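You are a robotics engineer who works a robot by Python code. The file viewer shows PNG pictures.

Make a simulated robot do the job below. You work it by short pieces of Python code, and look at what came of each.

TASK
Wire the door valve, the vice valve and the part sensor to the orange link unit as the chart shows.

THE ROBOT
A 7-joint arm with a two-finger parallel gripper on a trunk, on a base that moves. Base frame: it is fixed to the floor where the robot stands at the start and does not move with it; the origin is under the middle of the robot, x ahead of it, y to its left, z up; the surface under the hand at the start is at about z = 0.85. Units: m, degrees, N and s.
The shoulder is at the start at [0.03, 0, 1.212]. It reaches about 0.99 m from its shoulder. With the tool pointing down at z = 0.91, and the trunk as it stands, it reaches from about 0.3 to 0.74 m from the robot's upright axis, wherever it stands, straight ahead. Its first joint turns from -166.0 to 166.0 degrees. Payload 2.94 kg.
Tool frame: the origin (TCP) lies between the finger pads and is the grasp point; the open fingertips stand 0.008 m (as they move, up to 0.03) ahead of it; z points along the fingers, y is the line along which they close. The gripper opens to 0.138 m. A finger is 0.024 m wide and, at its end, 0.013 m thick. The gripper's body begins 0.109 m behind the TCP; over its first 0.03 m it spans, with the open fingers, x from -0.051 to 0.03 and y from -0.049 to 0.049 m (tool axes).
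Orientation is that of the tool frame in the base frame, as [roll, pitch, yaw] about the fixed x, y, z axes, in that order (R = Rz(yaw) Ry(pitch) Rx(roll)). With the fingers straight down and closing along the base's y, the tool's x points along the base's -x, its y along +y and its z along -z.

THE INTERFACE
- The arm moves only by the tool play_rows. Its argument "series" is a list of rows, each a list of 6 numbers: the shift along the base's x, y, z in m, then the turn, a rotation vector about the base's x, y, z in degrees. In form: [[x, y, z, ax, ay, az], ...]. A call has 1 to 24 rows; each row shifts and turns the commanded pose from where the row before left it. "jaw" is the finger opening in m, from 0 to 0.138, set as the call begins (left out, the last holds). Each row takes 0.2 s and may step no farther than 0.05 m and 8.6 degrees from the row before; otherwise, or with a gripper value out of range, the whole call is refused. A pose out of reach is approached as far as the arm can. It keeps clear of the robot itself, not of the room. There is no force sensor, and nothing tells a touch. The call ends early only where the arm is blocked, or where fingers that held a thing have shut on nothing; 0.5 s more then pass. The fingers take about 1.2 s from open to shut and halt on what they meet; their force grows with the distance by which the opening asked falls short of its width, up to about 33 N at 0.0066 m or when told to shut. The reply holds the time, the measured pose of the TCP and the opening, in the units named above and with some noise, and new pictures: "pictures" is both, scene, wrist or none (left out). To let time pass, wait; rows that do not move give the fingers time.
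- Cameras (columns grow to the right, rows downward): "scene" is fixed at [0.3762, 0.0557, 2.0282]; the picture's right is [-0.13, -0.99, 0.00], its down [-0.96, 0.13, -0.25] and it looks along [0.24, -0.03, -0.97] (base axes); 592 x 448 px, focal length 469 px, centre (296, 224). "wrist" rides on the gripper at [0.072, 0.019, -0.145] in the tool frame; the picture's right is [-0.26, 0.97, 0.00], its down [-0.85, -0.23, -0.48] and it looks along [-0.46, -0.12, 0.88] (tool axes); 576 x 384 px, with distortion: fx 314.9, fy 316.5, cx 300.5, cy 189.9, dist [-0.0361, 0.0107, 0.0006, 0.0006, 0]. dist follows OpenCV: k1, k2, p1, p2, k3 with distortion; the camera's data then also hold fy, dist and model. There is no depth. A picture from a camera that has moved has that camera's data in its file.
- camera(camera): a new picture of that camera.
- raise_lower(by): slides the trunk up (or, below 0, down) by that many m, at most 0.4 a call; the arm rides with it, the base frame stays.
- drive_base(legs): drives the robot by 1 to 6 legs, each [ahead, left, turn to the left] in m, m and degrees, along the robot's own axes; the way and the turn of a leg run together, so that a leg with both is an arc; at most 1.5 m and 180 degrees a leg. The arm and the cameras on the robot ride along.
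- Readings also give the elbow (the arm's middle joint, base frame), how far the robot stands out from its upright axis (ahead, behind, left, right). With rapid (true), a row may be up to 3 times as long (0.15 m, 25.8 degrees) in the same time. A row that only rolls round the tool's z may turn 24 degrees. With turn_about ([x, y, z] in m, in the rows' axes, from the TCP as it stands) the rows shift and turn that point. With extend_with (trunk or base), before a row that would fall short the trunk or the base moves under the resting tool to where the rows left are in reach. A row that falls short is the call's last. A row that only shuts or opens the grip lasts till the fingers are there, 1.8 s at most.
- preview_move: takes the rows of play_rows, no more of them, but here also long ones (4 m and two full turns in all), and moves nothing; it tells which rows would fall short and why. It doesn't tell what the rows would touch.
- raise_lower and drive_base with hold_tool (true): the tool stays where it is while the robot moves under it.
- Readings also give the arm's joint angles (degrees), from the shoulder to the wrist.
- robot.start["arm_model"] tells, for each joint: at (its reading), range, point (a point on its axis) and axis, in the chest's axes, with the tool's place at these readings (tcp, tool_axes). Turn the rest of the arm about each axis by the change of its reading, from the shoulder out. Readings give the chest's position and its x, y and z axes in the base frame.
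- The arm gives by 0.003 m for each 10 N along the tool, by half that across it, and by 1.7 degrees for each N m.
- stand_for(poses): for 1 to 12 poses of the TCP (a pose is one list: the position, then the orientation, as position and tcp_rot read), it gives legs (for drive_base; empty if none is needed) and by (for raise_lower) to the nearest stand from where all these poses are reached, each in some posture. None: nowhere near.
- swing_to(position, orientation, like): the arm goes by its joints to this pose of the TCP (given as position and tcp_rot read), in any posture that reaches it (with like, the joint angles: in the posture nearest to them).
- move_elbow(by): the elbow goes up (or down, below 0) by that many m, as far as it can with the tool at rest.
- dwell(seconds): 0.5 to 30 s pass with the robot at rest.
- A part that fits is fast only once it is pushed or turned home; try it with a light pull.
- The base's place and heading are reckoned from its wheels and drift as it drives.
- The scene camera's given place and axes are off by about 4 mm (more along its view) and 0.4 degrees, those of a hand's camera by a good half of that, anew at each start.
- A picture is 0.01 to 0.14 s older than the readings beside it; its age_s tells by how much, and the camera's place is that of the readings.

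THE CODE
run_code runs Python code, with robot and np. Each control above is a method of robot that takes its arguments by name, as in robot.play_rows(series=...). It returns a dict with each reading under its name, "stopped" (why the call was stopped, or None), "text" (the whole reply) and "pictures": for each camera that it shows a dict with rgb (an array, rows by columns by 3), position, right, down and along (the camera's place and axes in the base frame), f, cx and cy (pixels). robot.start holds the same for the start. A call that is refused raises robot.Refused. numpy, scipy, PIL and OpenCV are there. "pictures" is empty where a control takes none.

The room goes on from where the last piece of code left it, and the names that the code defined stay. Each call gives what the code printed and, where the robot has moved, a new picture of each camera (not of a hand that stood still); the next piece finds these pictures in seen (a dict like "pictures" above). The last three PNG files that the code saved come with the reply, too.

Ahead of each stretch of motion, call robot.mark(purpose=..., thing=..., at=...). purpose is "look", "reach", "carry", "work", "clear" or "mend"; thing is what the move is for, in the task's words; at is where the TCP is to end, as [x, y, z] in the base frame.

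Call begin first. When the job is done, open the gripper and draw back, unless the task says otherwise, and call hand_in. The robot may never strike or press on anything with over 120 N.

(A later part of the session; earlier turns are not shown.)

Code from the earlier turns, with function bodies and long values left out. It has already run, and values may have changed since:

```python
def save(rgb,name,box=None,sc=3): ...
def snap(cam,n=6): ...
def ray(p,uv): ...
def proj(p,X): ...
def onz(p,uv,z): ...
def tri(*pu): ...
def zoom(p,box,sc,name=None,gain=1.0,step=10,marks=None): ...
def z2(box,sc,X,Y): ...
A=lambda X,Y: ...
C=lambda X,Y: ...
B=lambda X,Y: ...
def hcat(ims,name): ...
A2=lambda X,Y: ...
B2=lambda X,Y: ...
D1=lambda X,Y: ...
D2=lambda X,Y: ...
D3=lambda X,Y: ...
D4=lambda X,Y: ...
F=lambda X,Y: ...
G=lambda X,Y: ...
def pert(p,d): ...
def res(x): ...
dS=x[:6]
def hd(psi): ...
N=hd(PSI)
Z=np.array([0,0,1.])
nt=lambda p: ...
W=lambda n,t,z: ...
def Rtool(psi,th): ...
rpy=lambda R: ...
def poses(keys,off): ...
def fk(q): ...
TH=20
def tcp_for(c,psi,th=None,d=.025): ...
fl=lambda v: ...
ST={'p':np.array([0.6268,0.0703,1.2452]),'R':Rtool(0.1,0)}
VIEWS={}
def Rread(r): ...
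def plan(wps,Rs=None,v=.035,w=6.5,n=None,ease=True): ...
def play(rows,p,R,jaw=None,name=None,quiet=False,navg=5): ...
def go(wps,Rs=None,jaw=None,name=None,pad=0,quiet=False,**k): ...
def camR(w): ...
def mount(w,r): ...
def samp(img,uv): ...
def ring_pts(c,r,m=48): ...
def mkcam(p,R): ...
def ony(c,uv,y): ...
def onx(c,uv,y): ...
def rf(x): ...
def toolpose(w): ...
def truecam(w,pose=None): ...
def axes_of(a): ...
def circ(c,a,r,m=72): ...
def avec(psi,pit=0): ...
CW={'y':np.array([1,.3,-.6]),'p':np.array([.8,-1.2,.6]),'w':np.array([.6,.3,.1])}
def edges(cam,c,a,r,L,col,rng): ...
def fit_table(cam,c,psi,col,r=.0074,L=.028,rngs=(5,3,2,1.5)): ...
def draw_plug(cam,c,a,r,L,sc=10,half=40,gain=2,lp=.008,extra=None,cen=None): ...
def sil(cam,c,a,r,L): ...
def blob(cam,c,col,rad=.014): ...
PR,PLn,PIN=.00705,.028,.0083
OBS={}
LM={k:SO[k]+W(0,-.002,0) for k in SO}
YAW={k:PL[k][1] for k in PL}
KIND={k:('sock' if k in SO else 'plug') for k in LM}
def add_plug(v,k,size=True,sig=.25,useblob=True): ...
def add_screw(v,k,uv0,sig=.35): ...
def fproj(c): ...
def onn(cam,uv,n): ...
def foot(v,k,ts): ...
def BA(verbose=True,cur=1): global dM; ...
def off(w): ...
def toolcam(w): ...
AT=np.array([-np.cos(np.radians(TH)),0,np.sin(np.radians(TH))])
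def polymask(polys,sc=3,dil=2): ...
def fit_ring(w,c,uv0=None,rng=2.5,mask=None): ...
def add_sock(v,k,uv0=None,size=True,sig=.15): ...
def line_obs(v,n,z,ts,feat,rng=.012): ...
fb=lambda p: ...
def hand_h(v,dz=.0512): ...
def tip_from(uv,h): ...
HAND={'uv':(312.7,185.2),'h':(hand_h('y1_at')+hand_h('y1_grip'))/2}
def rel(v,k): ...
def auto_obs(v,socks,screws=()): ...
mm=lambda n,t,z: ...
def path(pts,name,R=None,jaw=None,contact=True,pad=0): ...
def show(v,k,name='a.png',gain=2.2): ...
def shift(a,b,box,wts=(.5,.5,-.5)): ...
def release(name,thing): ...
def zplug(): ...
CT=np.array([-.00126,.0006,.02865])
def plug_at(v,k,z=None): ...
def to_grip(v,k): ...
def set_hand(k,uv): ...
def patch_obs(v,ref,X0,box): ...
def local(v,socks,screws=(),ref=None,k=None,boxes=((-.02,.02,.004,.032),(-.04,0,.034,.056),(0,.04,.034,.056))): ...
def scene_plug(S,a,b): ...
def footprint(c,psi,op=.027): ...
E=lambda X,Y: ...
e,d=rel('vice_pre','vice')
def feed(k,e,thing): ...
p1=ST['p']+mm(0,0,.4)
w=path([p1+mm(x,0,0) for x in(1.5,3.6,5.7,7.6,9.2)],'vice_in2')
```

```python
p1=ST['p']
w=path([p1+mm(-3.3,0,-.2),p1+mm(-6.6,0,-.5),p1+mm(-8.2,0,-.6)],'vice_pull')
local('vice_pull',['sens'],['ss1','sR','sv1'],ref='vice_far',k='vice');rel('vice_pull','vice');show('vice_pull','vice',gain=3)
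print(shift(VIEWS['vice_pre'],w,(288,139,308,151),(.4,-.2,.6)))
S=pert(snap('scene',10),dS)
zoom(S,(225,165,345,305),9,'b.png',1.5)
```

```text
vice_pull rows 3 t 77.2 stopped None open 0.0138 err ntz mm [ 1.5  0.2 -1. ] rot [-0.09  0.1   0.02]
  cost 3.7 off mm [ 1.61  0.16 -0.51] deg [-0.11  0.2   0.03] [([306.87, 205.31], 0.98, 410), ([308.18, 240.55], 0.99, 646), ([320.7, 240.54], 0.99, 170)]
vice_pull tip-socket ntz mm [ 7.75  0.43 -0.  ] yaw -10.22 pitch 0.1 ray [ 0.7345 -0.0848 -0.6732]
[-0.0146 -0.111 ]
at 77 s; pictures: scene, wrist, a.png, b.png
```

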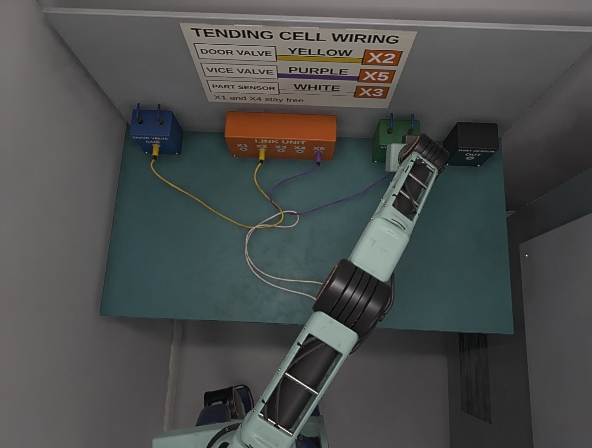

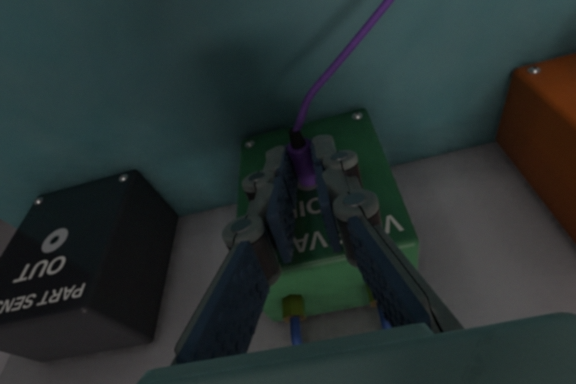

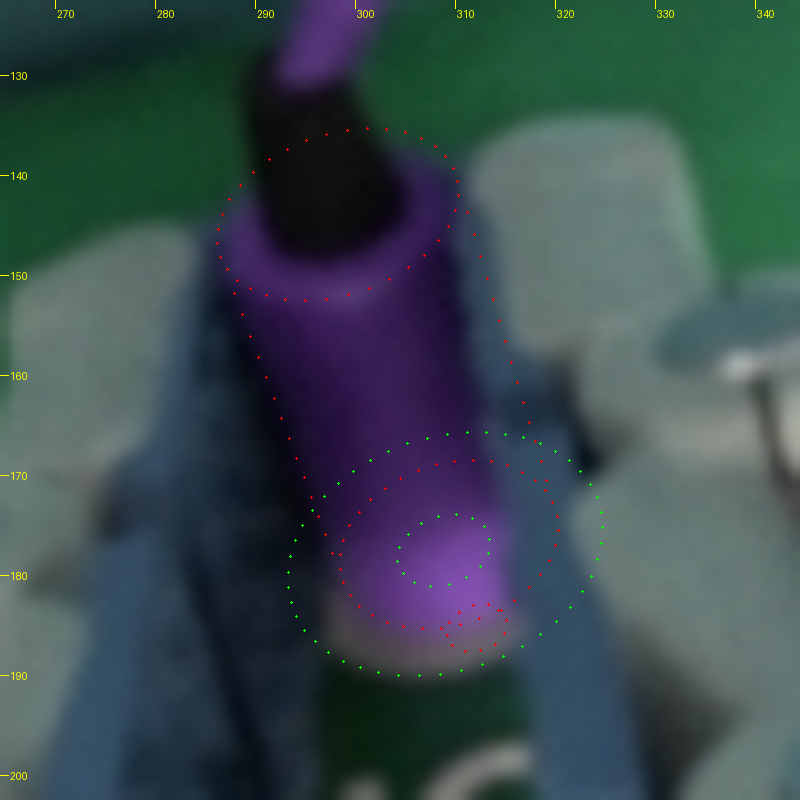

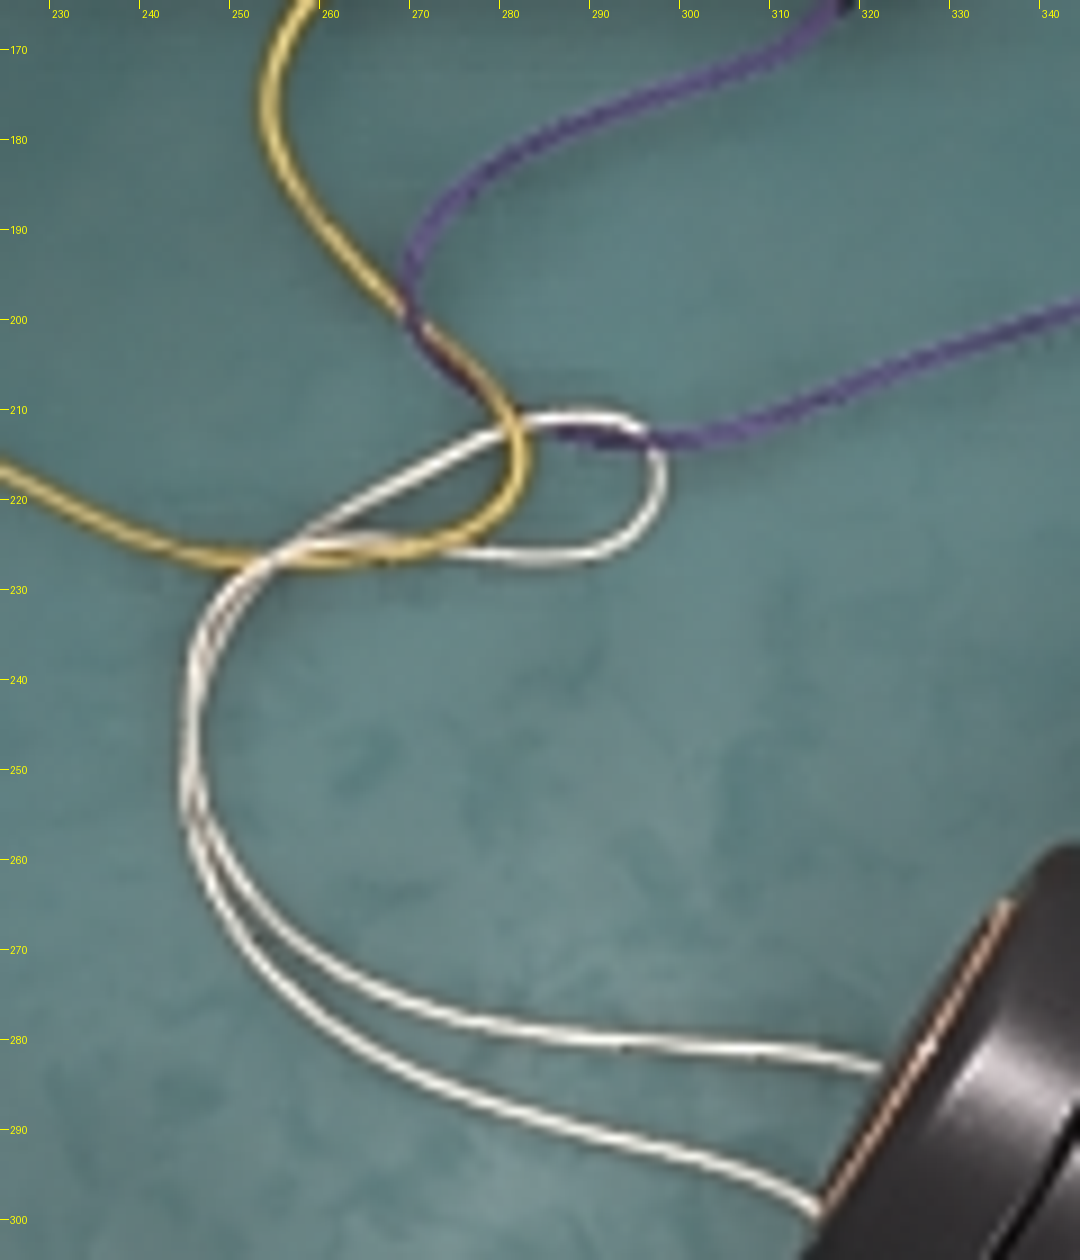

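```python
E=lambda X,Y:z2((120,110),5,X,Y)
LM['wA'],YAW['wA']=scene_plug(S,E(1089,910),E(1147,911.5));KIND['wA']='plug'
LM['wB'],YAW['wB']=scene_plug(S,E(1011,973),E(1069,979));KIND['wB']='plug'
w=release('vice_rel','purple cable plug in vice valve')
zoom(w,(230,90,400,230),6,'a.png',2.2,step=50)
R=Rtool(YAW['wA'],TH);g=LM['wA']-R@CT-mm(.5,-.5,0);p0=ST['p']
wp=[p0+W(-.045,.012,.012),g+W(.035,-.02,.075),g+.032*Z]
rows,_,_=plan(wp,[None,None,R],w=7.8);pv=robot.preview_move(series=rows.tolist()+[[0,0,-.035,0,0,0]])['text'];print(pv)
if pv.startswith('every'):
    robot.mark(purpose='reach',thing='white cable plug',at=fl(g))
    w=go(wp,[None,None,R],name='wA_lo',w=7.8)
    zoom(w,(0,0,576,384),2.5,'b.png',1.4,step=50,marks=proj(truecam(w),[LM[k] for k in['wA','wB']]))
    f=add_plug('wA_lo','wA',size=False,sig=.4,useblob=True)
    draw_plug(truecam(w),f[0],avec(f[1]),PR,PLn,sc=8,half=60,gain=1.3,lp=PIN,extra=footprint(f[0],f[1],.0265)).save('c.png')
```

```text
[0.4783 0.0108 0.8573] -99.27703711116528
[0.4446 0.0485 0.8573] -103.64654558251573
vice_rel rows 6 t 79.1 stopped None open 0.0275 err ntz mm [ 1.6 -1.   0.1] rot [-0.09 -0.    0.02]
every row is in reach
wA_lo rows 19 t 83.4 stopped None open 0.0275 err ntz mm [-0.9 -1.4 -1.1] rot [ 0.1  -0.19 -0.05]
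  q [-9.8, 41.8, -41.1, 129.5, 30.0, 13.5, 48.2] elbow [0.3772 0.2818 1.4635] chest [0.133, 0.1881, 1.2132]
  wA_lo wA [ 0.4749 -0.077   0.8573] [-97.4069   0.0071   0.028    0.0135]
at 83 s; pictures: scene, wrist, a.png, b.png, c.png
```

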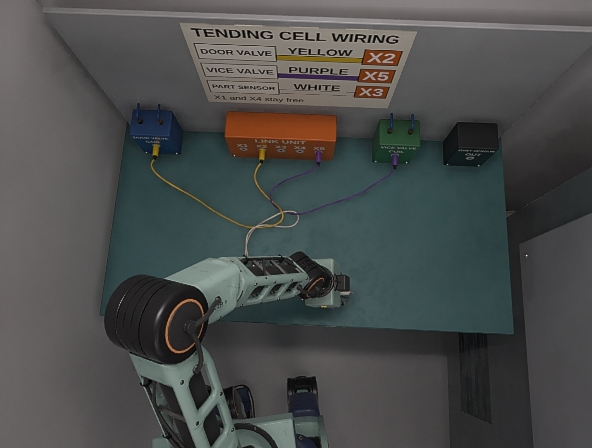

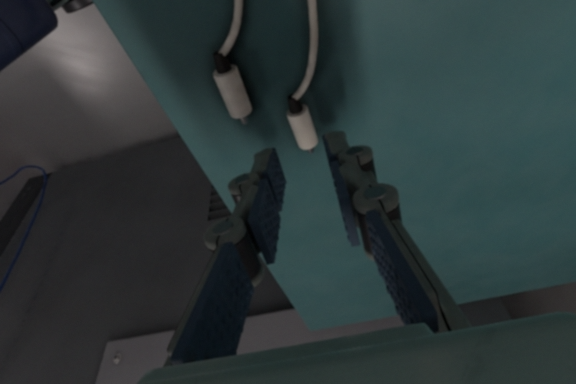

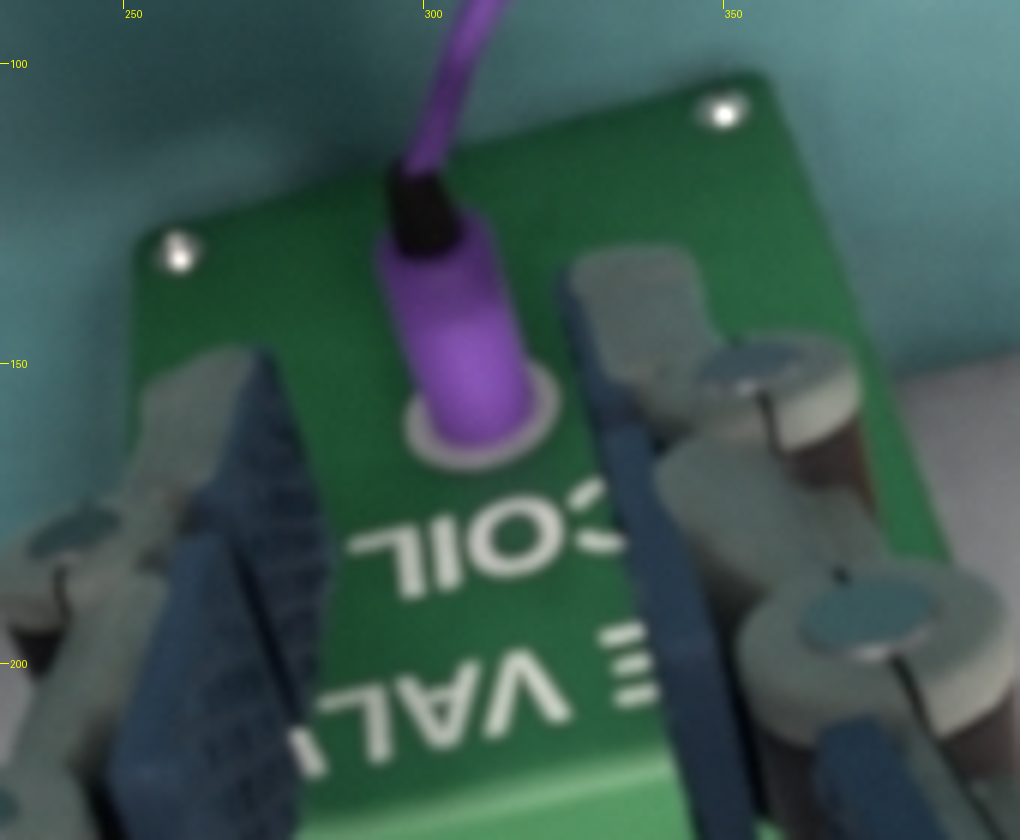

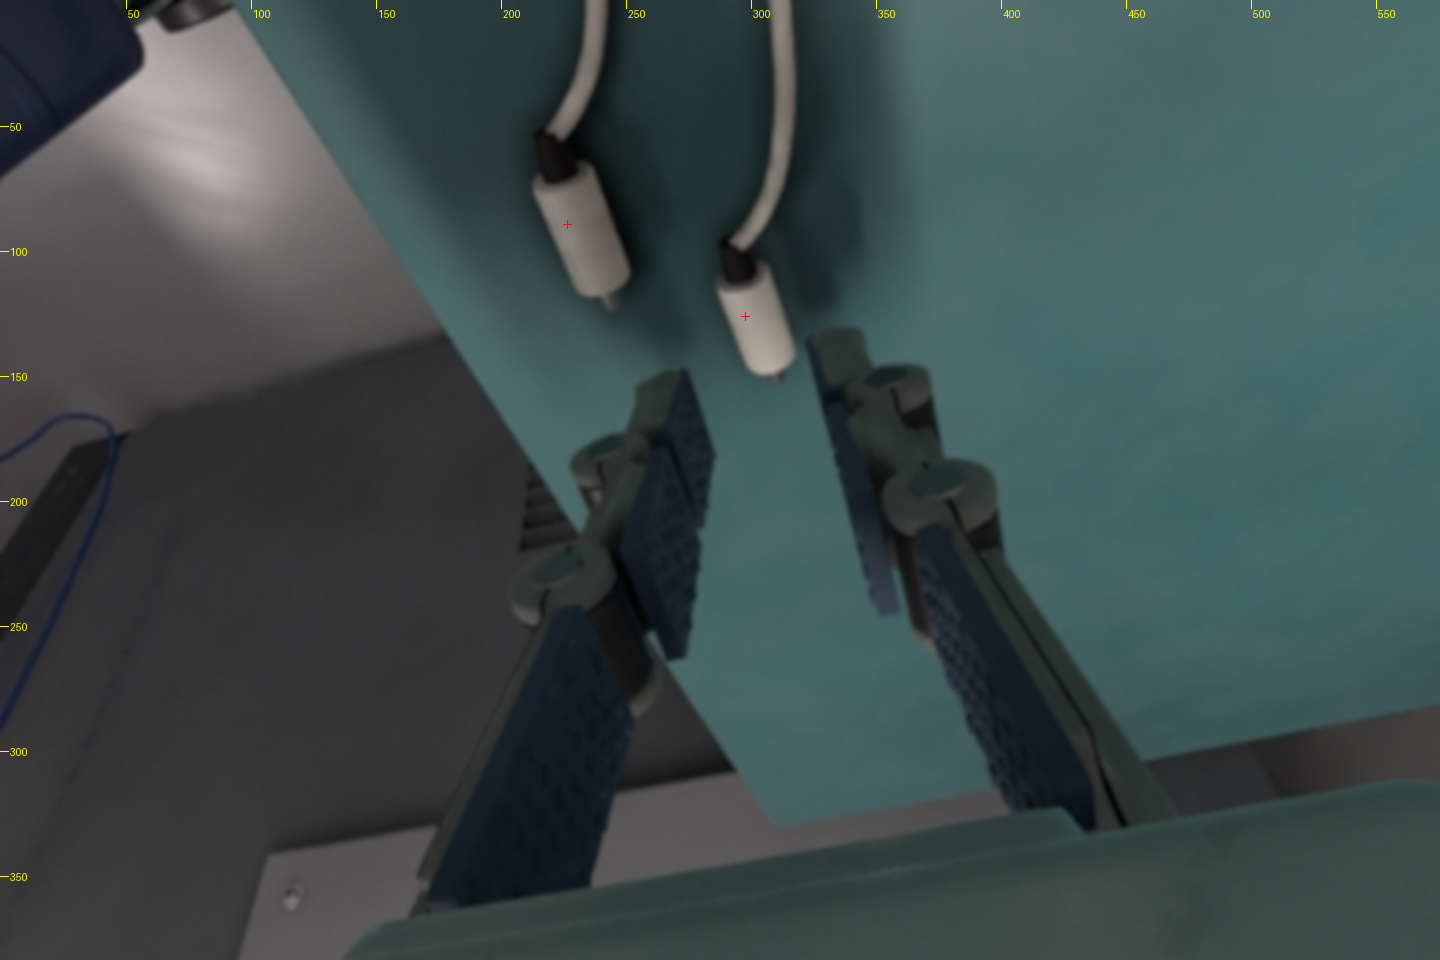

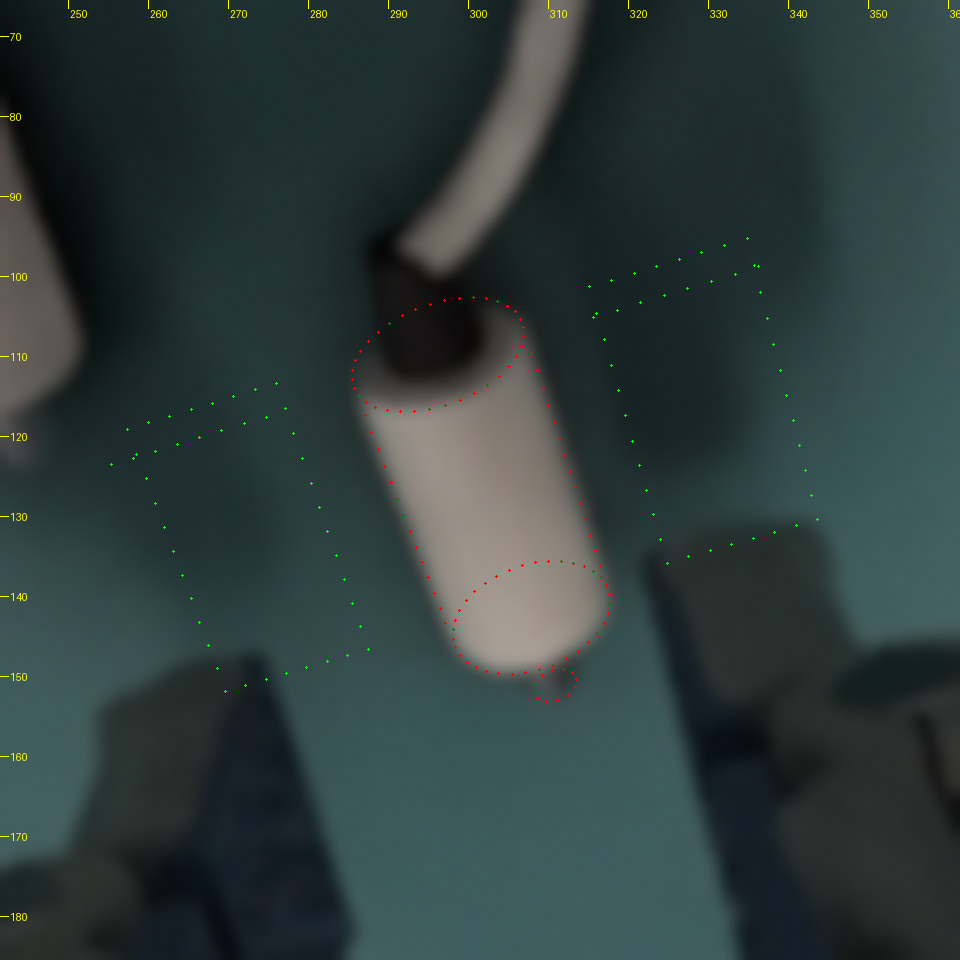

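```python
add_plug('wA_lo','wB',size=False,sig=.3,useblob=True)
BA(['wA','wB']);d=to_grip('wA_lo','wA')
R=Rtool(YAW['wA'],TH)
go([ST['p']+d+(ST['R']-R)@CT-.0004*hd(-98)],R,name='wA_at',v=.013,quiet=True)
w=path([ST['p']],'wA_grip',jaw=0.)
hcat([draw_plug(toolcam(VIEWS[v]),CT,AT,PR,PLn,gain=1.8,lp=PIN) for v in['wA_at','wA_grip']],'a.png')
add_plug('wA_at','wA',size=False,sig=.3,useblob=False);add_plug('wA_at','wB',size=False,sig=.3,useblob=False);add_plug('wA_grip','wB',size=False,sig=.3,useblob=False);
```

```text
wA_lo wB [ 0.4486 -0.0347  0.8573] [-102.2027    0.0072    0.0279    0.0187]
BA cost 203.0 dof 474 mount [-0.84 -1.29  1.92] [ 0.01 -0.1   0.01] tip 0.0297 sizes [10.22  7.05  7.05  7.05]
 zsock,zplug,zscrew [0.9095 0.8573 0.8618] sd [0.0004 0.0008 0.0004] yaw -10.25 n 0.8259 cmd off [ 0.39 -0.   -0.23] [-0.09  0.1   0.02]
  outlier ('v1', 'sL') [-0.19  0.93] 
   wA [0.48   0.0113 0.8573] [0.0005 0.0008 0.0008]
   wB [0.4464 0.0482 0.8573] [0.0005 0.0006 0.0008]
to grip mm [  1.9   1.1 -31.5] [array([ 0.0002, -0.0011, -0.0005]), array([ 0.0569, -0.1117, -0.0466])]
wA_at rows 4 t 84.6 stopped None open 0.0275 err ntz mm [-0.2 -0.9  0.5] rot [-0.    0.    0.11]
wA_grip rows 1 t 85.3 stopped None open 0.014 err ntz mm [-0.3 -0.9  0.3] rot [-0.    0.    0.11]
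  wA_at wA [ 0.475  -0.0751  0.8573] [-97.0532   0.007    0.0284   0.0214]
  wA_at wB [ 0.4485 -0.0328  0.8573] [-102.2962    0.0072    0.0279    0.014 ]
  wA_grip wB [ 0.4486 -0.0328  0.8573] [-102.2758    0.0072    0.028     0.0363]
at 85 s; pictures: scene, wrist, a.png
```

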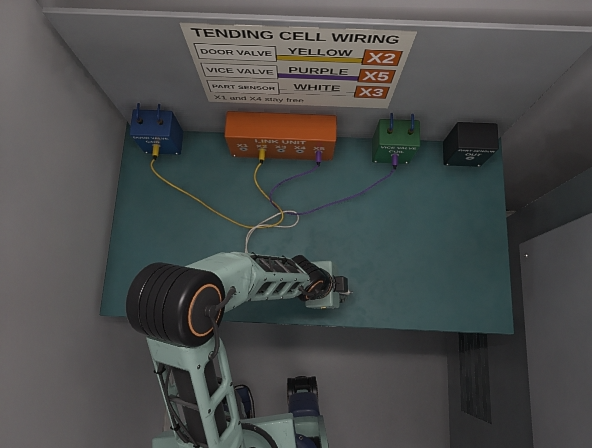

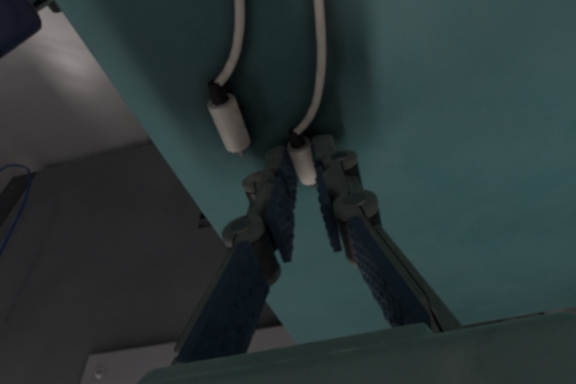

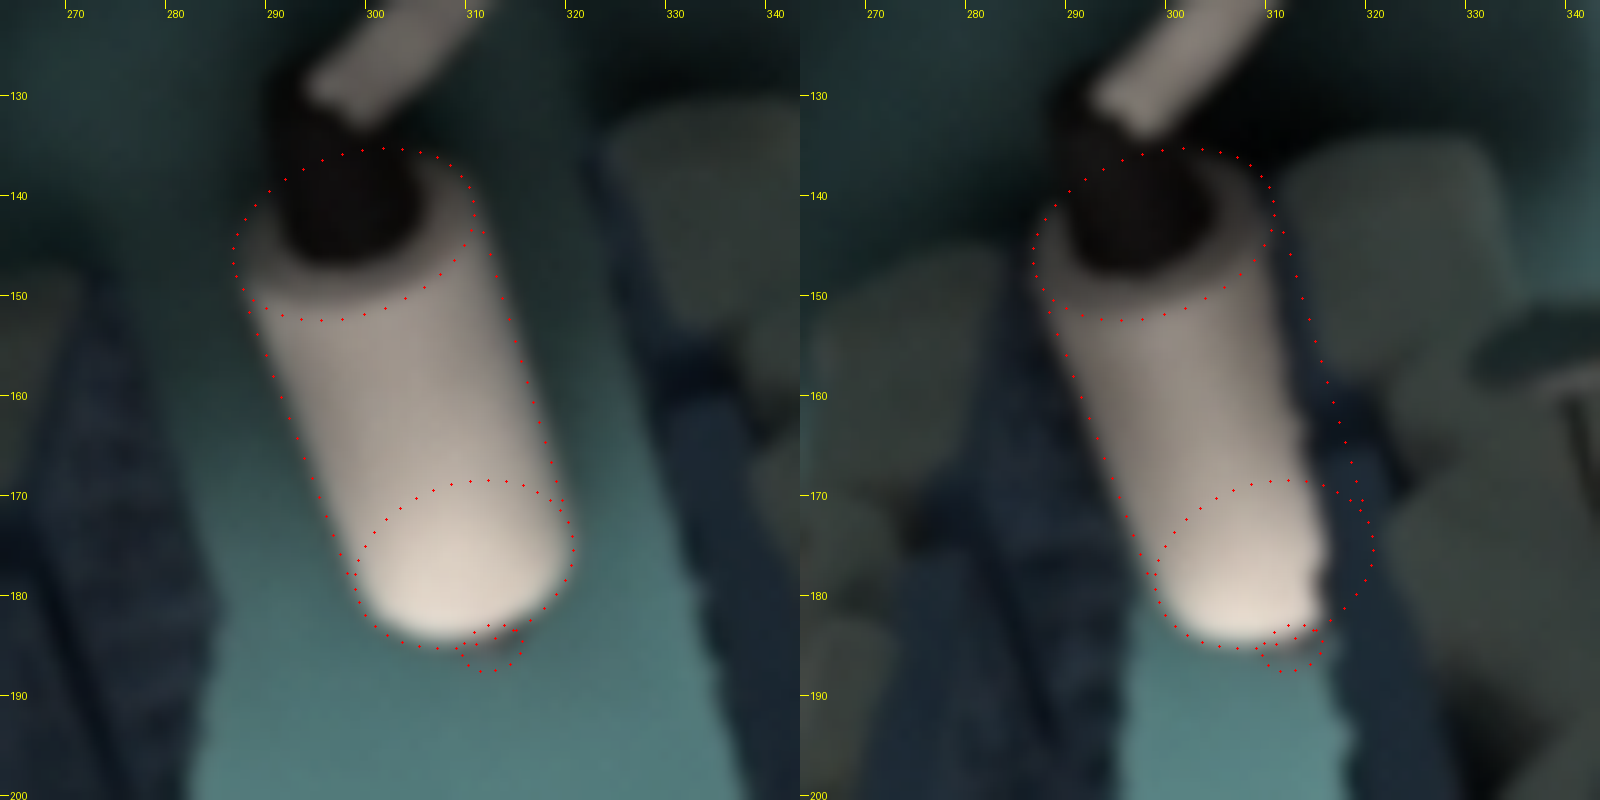

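```python
BA(['wA','wB','X3']);tip=set_hand('wA',(312.2,185.0))
RI=Rtool(-10.25,TH+.3)
robot.mark(purpose='carry',thing='white cable plug to link unit X3',at=fl(LM['X3']+PIN*N-RI@tip))
tg=LM['X3']+mm(-35,4,5)-RI@tip-mm(.5,.3,0);p0=ST['p']
w=go([p0+W(.015,-.003,.04),(p0+tg)/2+W(0,-.02,.05),tg+W(-.035,-.01,.015),tg],[None,None,RI,RI],name='X3_far',v=.032,w=7.8)
S=pert(snap('scene',6),dS)
zoom(S,(120,110,430,330),5,'a.png',1.8,step=50)
zoom(w,(0,0,576,384),2.5,'b.png',1.8,step=50,marks=proj(truecam(w),[LM[k] for k in['X1','X3','X4','sR','sL']]))
```

```text
BA cost 208.9 dof 498 mount [-0.84 -1.29  1.9 ] [ 0.01 -0.09  0.01] tip 0.0297 sizes [10.22  7.05  7.05  7.05]
 zsock,zplug,zscrew [0.9095 0.8572 0.8618] sd [0.0004 0.0008 0.0004] yaw -10.25 n 0.8259 cmd off [ 0.38 -0.06 -0.19] [-0.09  0.09  0.02]
  outlier ('v1', 'sL') [-0.19  0.93] 
   X3 [0.8258 0.1828 0.9095] [0.0003 0.0002 0.0004]
   wA [0.48   0.0116 0.8572] [0.0003 0.0007 0.0008]
   wB [0.4464 0.0485 0.8572] [0.0004 0.0005 0.0008]
h [-0.0274 -0.0274] centre [-0.0015  0.0002  0.0297] pitch at grip 0.0
X3_far rows 21 t 90.0 stopped None open 0.014 err ntz mm [ 1.4 -0.7 -0.5] rot [ 0.   -0.3   0.15]
  q [13.2, 45.9, -0.3, 93.4, 3.9, 20.2, -6.6] elbow [0.4091 0.2007 1.4393] chest [0.133, 0.1882, 1.2132]
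at 90 s; pictures: scene, wrist, a.png, b.png
```

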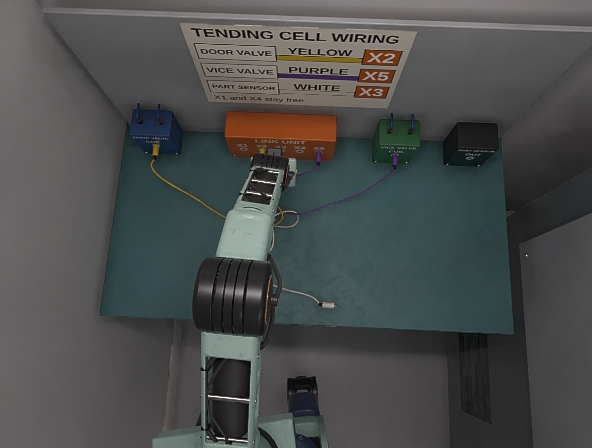

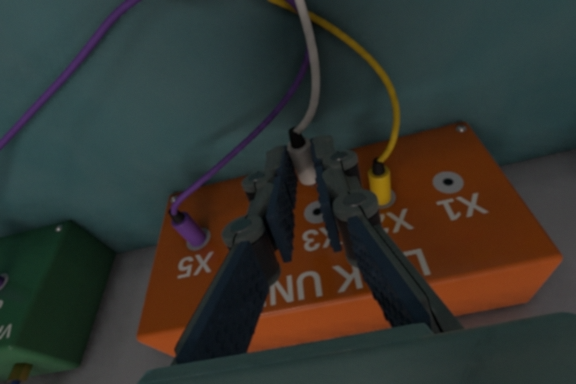

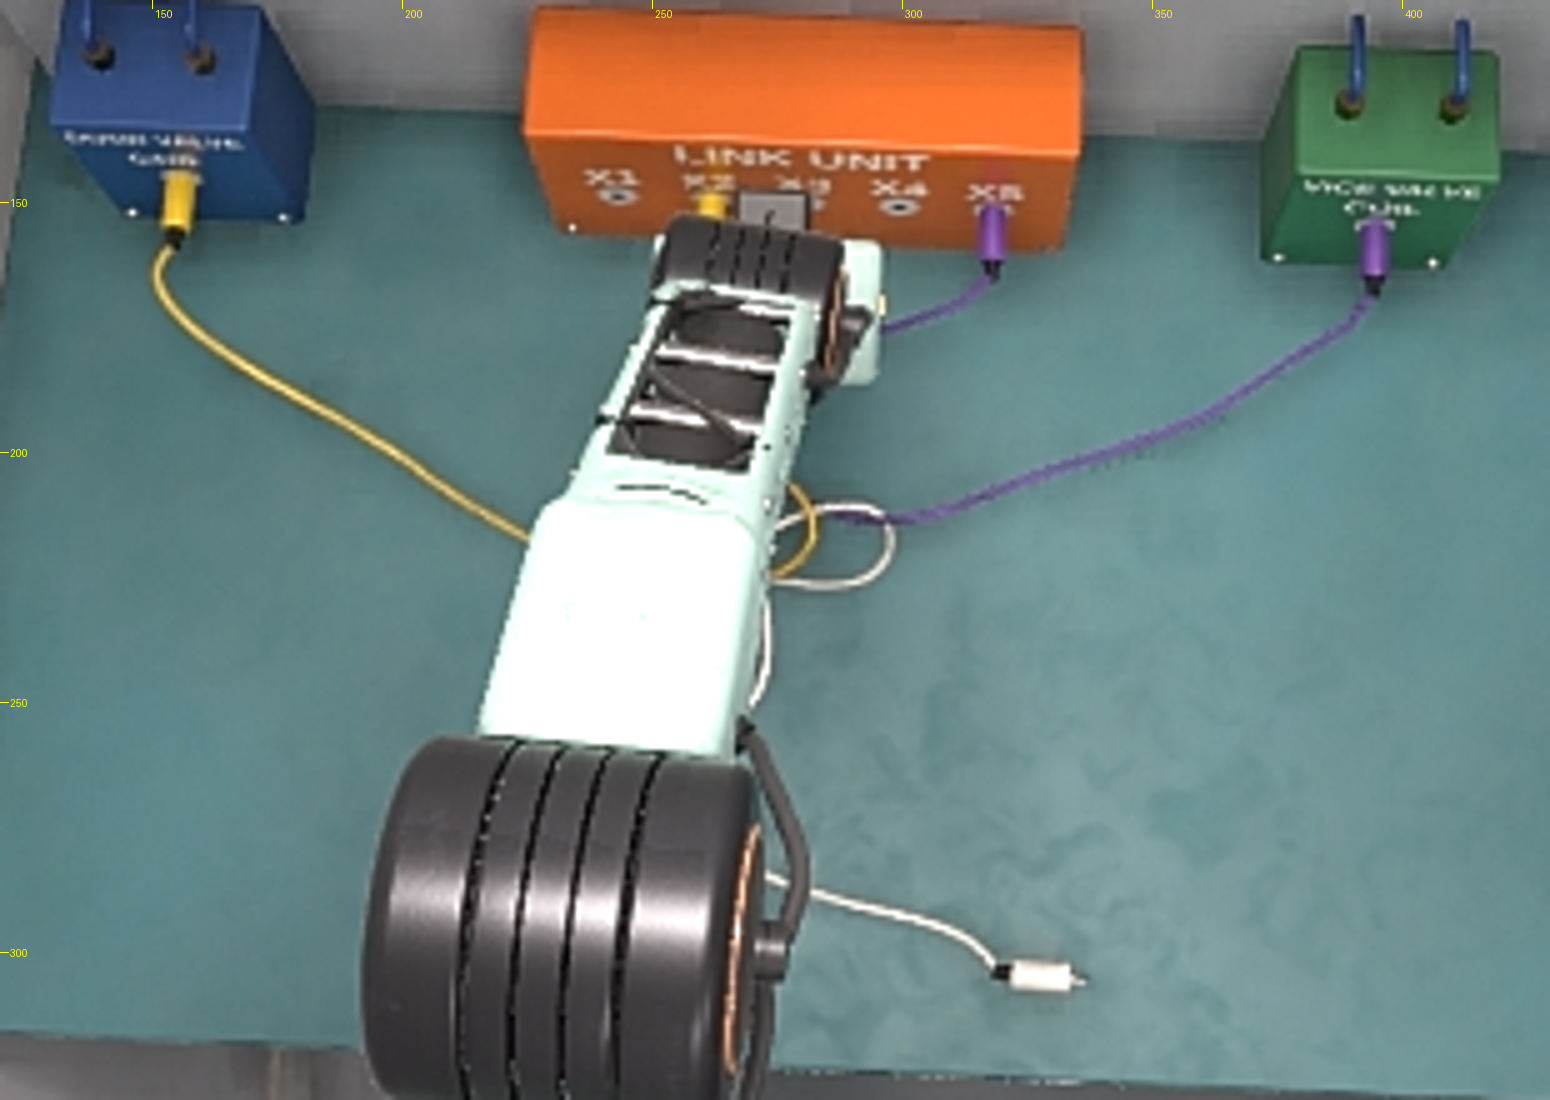

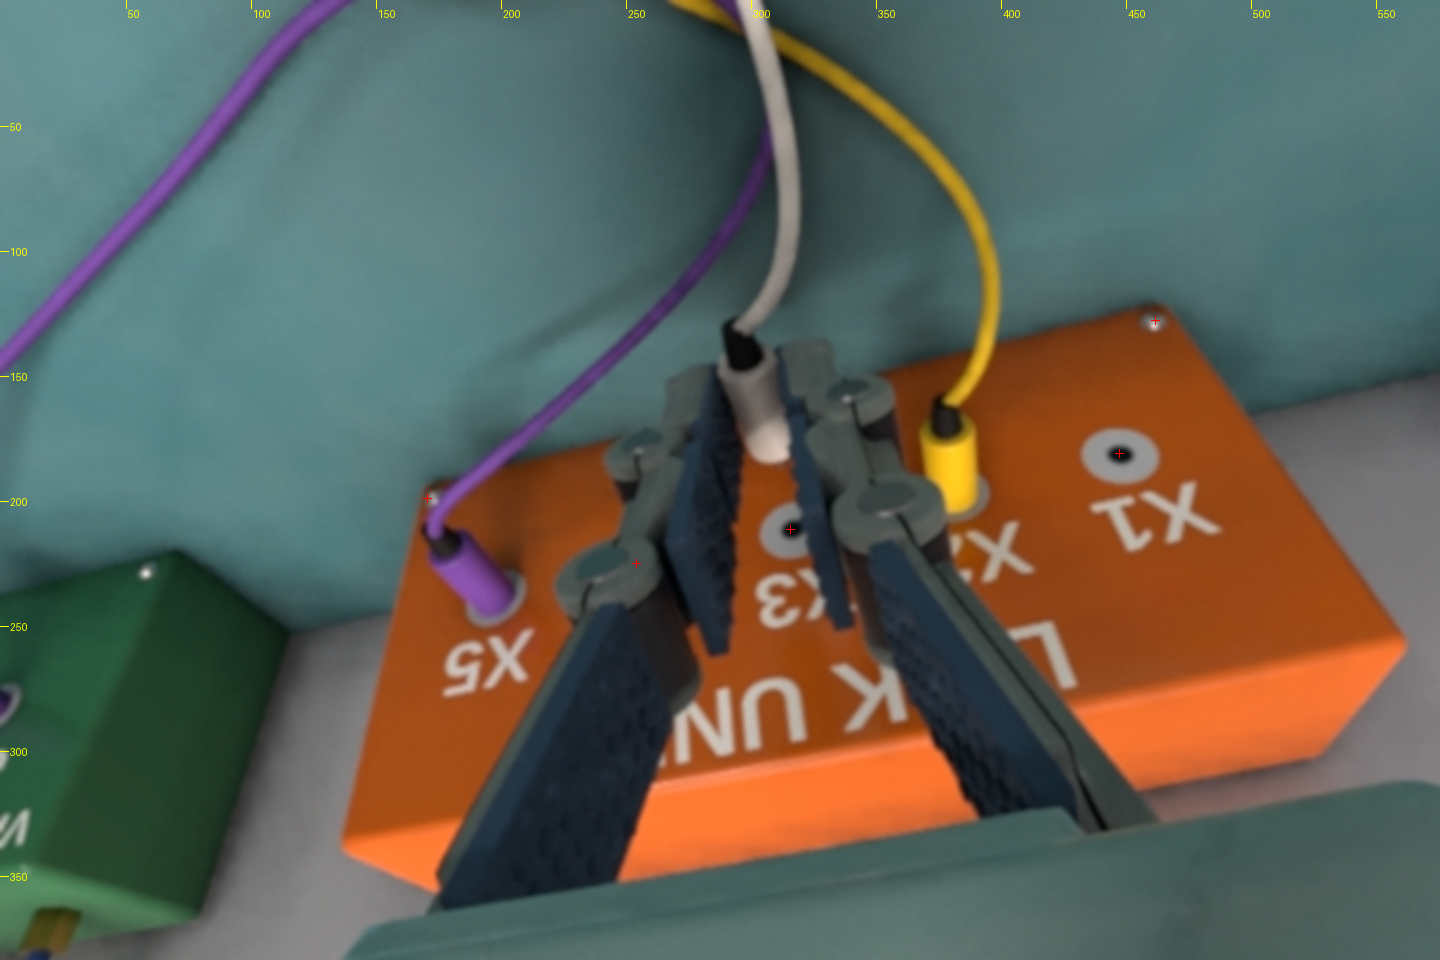

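```python
auto_obs('X3_far',['X3','X1'],['sL','sv1']);OBS['X3_far','X3']=(OBS['X3_far','X3'][0],.15,None,None)
BA(['X3']);tip=set_hand('wA',HAND['uv']);e,d=rel('X3_far','X3')
w=go([ST['p']-e+mm(-4.3,.4,1.5)],name='X3_pre',v=.015,quiet=True)
BX=((-.02,.02,.004,.032),(-.03,.03,.038,.062))
local('X3_pre',['X1','X4'],['sL'],ref='X3_far',k='X3',boxes=BX);e,d=rel('X3_pre','X3')
hcat([show('X3_pre','X3',None,2),zoom(w,(292,168,324,200),25,None,2,step=5)],'a.png')
```

```text
X3_far X3 [316.66 211.35] 0.9943 0.098 (35, 36, np.float64(0.923)) pred [315.65 211.17]
  X3_far X1 [447.53 181.53] 0.9974 0.104 (64, 64, np.float64(0.933)) pred [447.36 181.01]
BA cost 217.7 dof 519 mount [-0.83 -1.28  1.9 ] [ 0.01 -0.09  0.01] tip 0.0297 sizes [10.22  7.05  7.05  7.05]
 zsock,zplug,zscrew [0.9095 0.8572 0.8618] sd [0.0004 0.0008 0.0004] yaw -10.25 n 0.8259 cmd off [ 0.43 -0.08 -0.22] [-0.08  0.08  0.03]
  outlier ('v1', 'sL') [-0.24  0.95] 
   X3 [0.8258 0.1828 0.9095] [0.0003 0.0002 0.0004]
h [-0.0274 -0.0274] centre [-0.0015  0.0002  0.0297] pitch at grip 0.0
X3_far tip-socket ntz mm [-34.45   3.62   4.53] yaw -10.13 pitch 0.47 ray [ 0.7383 -0.0823 -0.6694]
X3_pre rows 4 t 91.1 stopped None open 0.014 err ntz mm [1.  0.1 0.1] rot [ 0.   -0.3   0.15]
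  cost 3.1 off mm [ 1.17  0.05 -0.92] deg [ 0.01 -0.23  0.16] [([307.54, 213.11], 0.99, 644), ([312.87, 260.23], 0.99, 1558)]
X3_pre tip-socket ntz mm [-4.1   0.65  1.21] yaw -10.09 pitch 0.53 ray [ 0.7391 -0.0816 -0.6687]
at 91 s; pictures: scene, wrist, a.png
```

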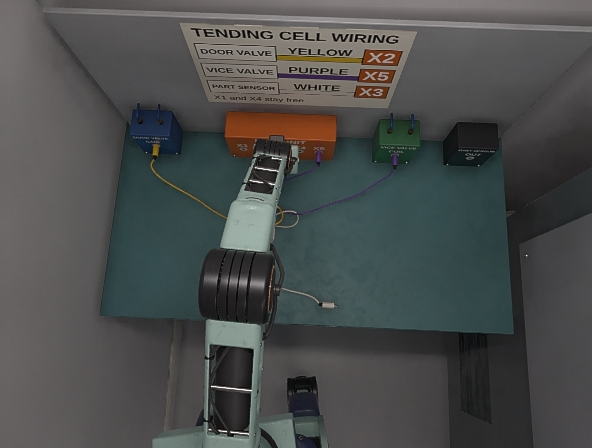

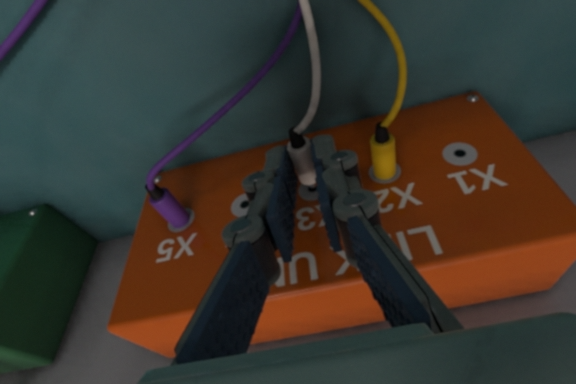

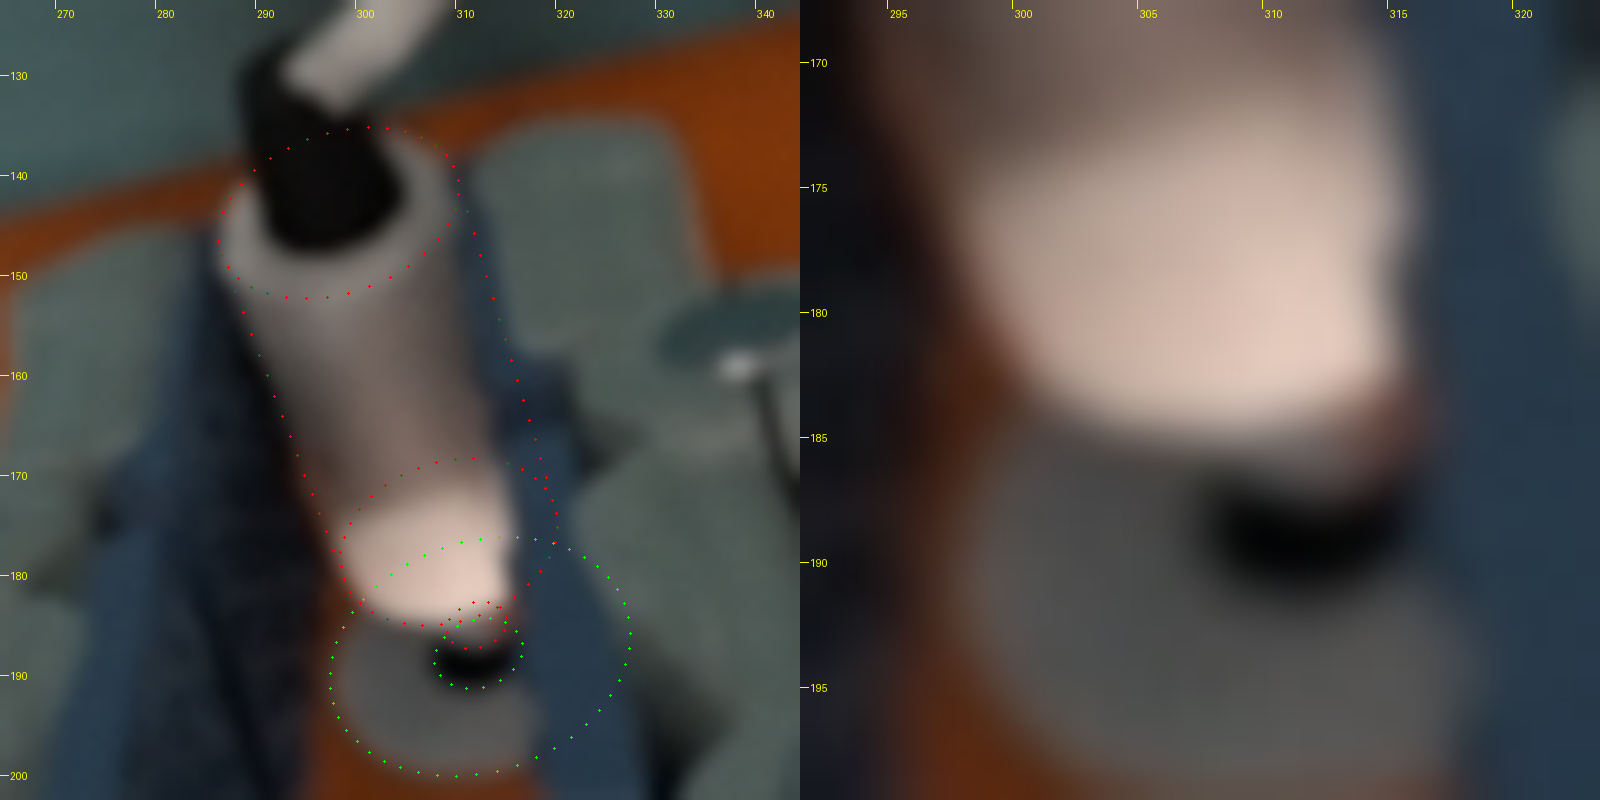

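```python
w=feed('X3',e,'white cable plug into X3')
local('X3_in1',['X1','X4'],['sL'],ref='X3_far',k='X3',boxes=BX);rel('X3_in1','X3');show('X3_in1','X3',gain=2.2)
print(shift(VIEWS['X3_pre'],w,(288,139,308,151),(.4,.4,.2)),shift(VIEWS['X3_pre'],w,(298,179,307,189),CW['w']))
```

```text
X3_in1 rows 6 t 92.5 stopped None open 0.014 err ntz mm [-0.9 -0.9  0.2] rot [0.09 0.4  0.18]
  cost 4.6 off mm [-1.77 -0.35 -0.64] deg [0.07 0.46 0.22] [([307.09, 207.51], 0.97, 503), ([312.26, 253.8], 0.97, 1250)]
X3_in1 tip-socket ntz mm [ 3.23 -0.34  0.37] yaw -10.03 pitch -0.16 ray [ 0.7311 -0.0801 -0.6776]
[ 0.0367 -0.1165] [-0.2785 -0.1323]
at 92 s; pictures: scene, wrist, a.png
```

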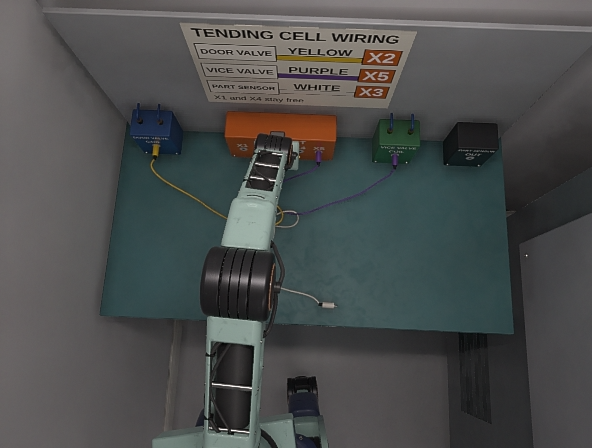

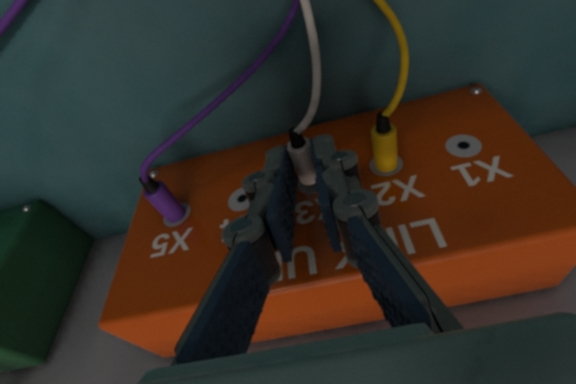

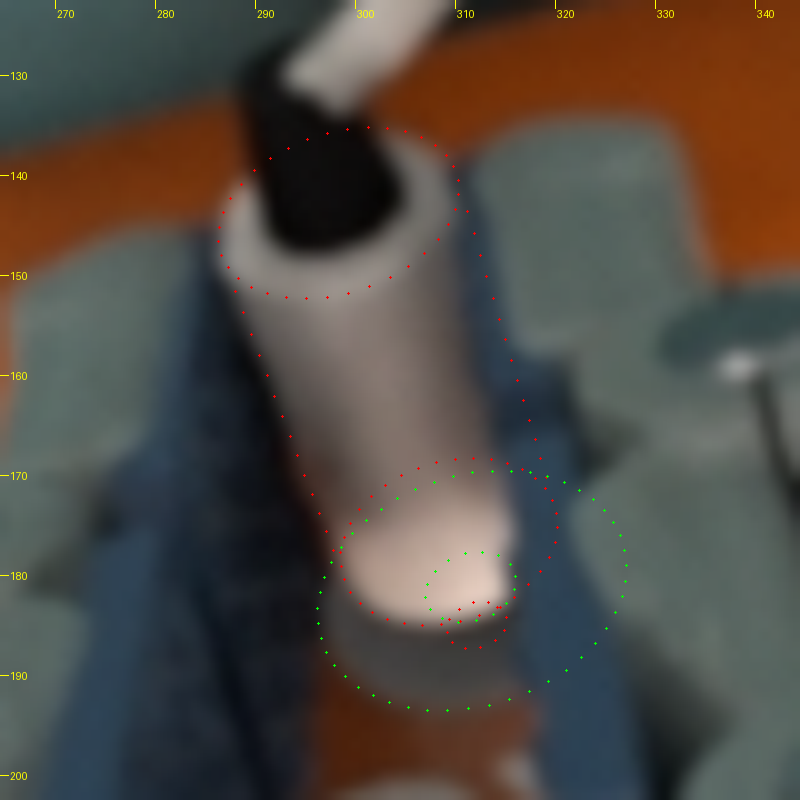

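```python
p1=ST['p']+mm(0,.3,.1)
w=path([p1+mm(x,0,0) for x in(1.5,3.5,5.5,7.3,8.8)],'X3_in2')
local('X3_in2',['X1','X4'],['sL'],ref='X3_far',k='X3',boxes=BX);rel('X3_in2','X3');show('X3_in2','X3',gain=2.6)
print(shift(VIEWS['X3_pre'],w,(288,139,308,151),(.4,.4,.2)))
```

```text
X3_in2 rows 5 t 93.6 stopped None open 0.014 err ntz mm [-4.8 -1.2 -0.6] rot [-0.    1.    0.15]
  cost 4.7 off mm [-5.07 -0.48 -0.51] deg [-0.    0.95  0.1 ] [([306.76, 204.02], 0.97, 371), ([311.58, 247.46], 0.95, 1027)]
X3_in2 tip-socket ntz mm [ 8.49 -0.27  0.31] yaw -10.15 pitch -0.65 ray [ 0.7251 -0.0825 -0.6837]
[ 0.0833 -0.0969]
at 94 s; pictures: scene, wrist, a.png
```

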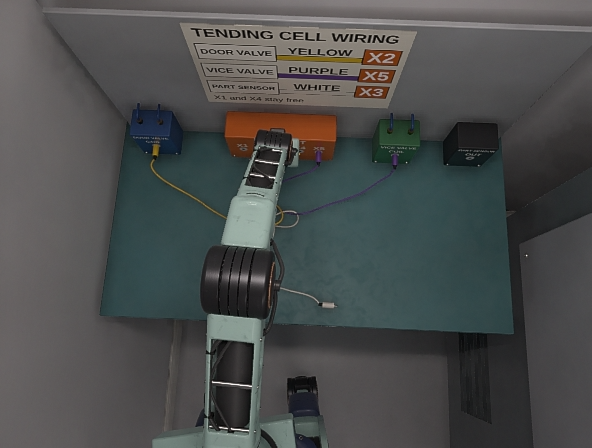

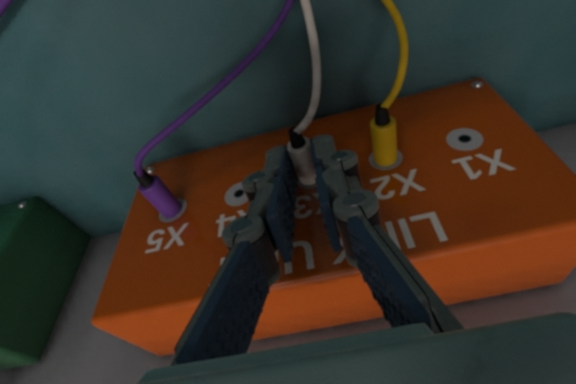

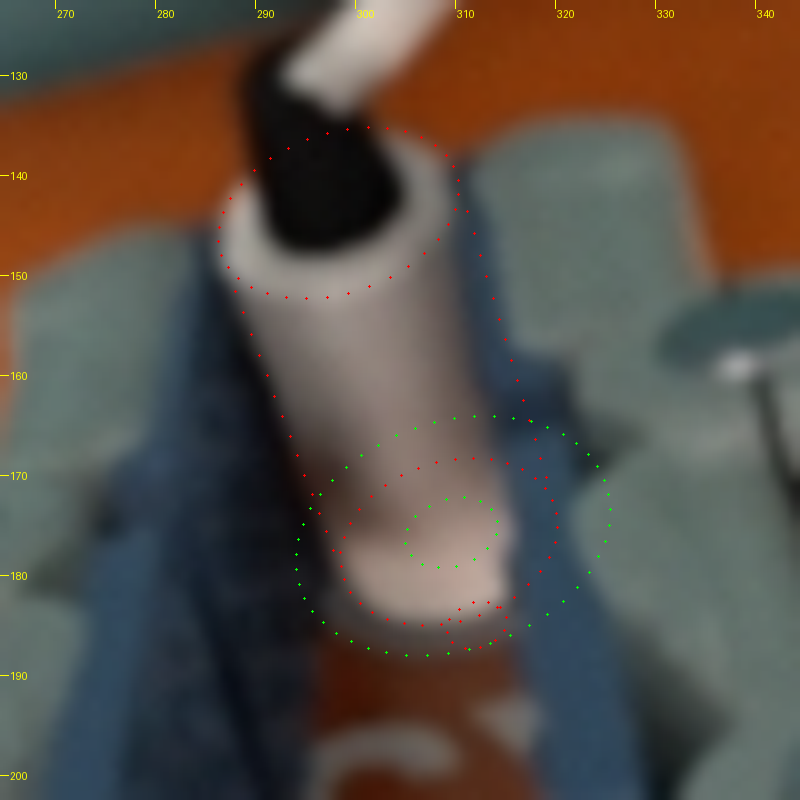

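```python
p1=ST['p']
w=path([p1+mm(-3,0,-.1),p1+mm(-6,0,-.2),p1+mm(-7.6,0,-.2)],'X3_pull')
local('X3_pull',['X1','X4'],['sL'],ref='X3_far',k='X3',boxes=BX);rel('X3_pull','X3');show('X3_pull','X3',gain=2.6)
print(shift(VIEWS['X3_pre'],w,(288,139,308,151),(.4,.4,.2)),w['r']['robot x, y, heading'],w['r']['stands out'],w['r']['chest axes'])
print(nt(np.array([.133,.188,0])))
```

```text
X3_pull rows 3 t 94.4 stopped None open 0.014 err ntz mm [ 2.5 -1.3 -0.8] rot [-0.    0.2   0.15]
  cost 3.0 off mm [ 2.24 -0.51 -0.73] deg [0.03 0.22 0.16] [([306.82, 204.32], 0.97, 376), ([311.69, 248.27], 0.96, 1051)]
X3_pull tip-socket ntz mm [ 8.55 -0.25  0.32] yaw -10.09 pitch 0.08 ray [ 0.7339 -0.0813 -0.6744]
[ 0.0508 -0.1192] [0.1318, 0.1892, 0.0] [0.711, 0.283, 0.283, 0.283] [[1.0, 0.0026, -0.0002], [-0.0026, 1.0, 0.0001], [0.0002, -0.0001, 1.0]]
[0.0972 0.2088 0.    ]
at 94 s; pictures: scene, wrist, a.png
```

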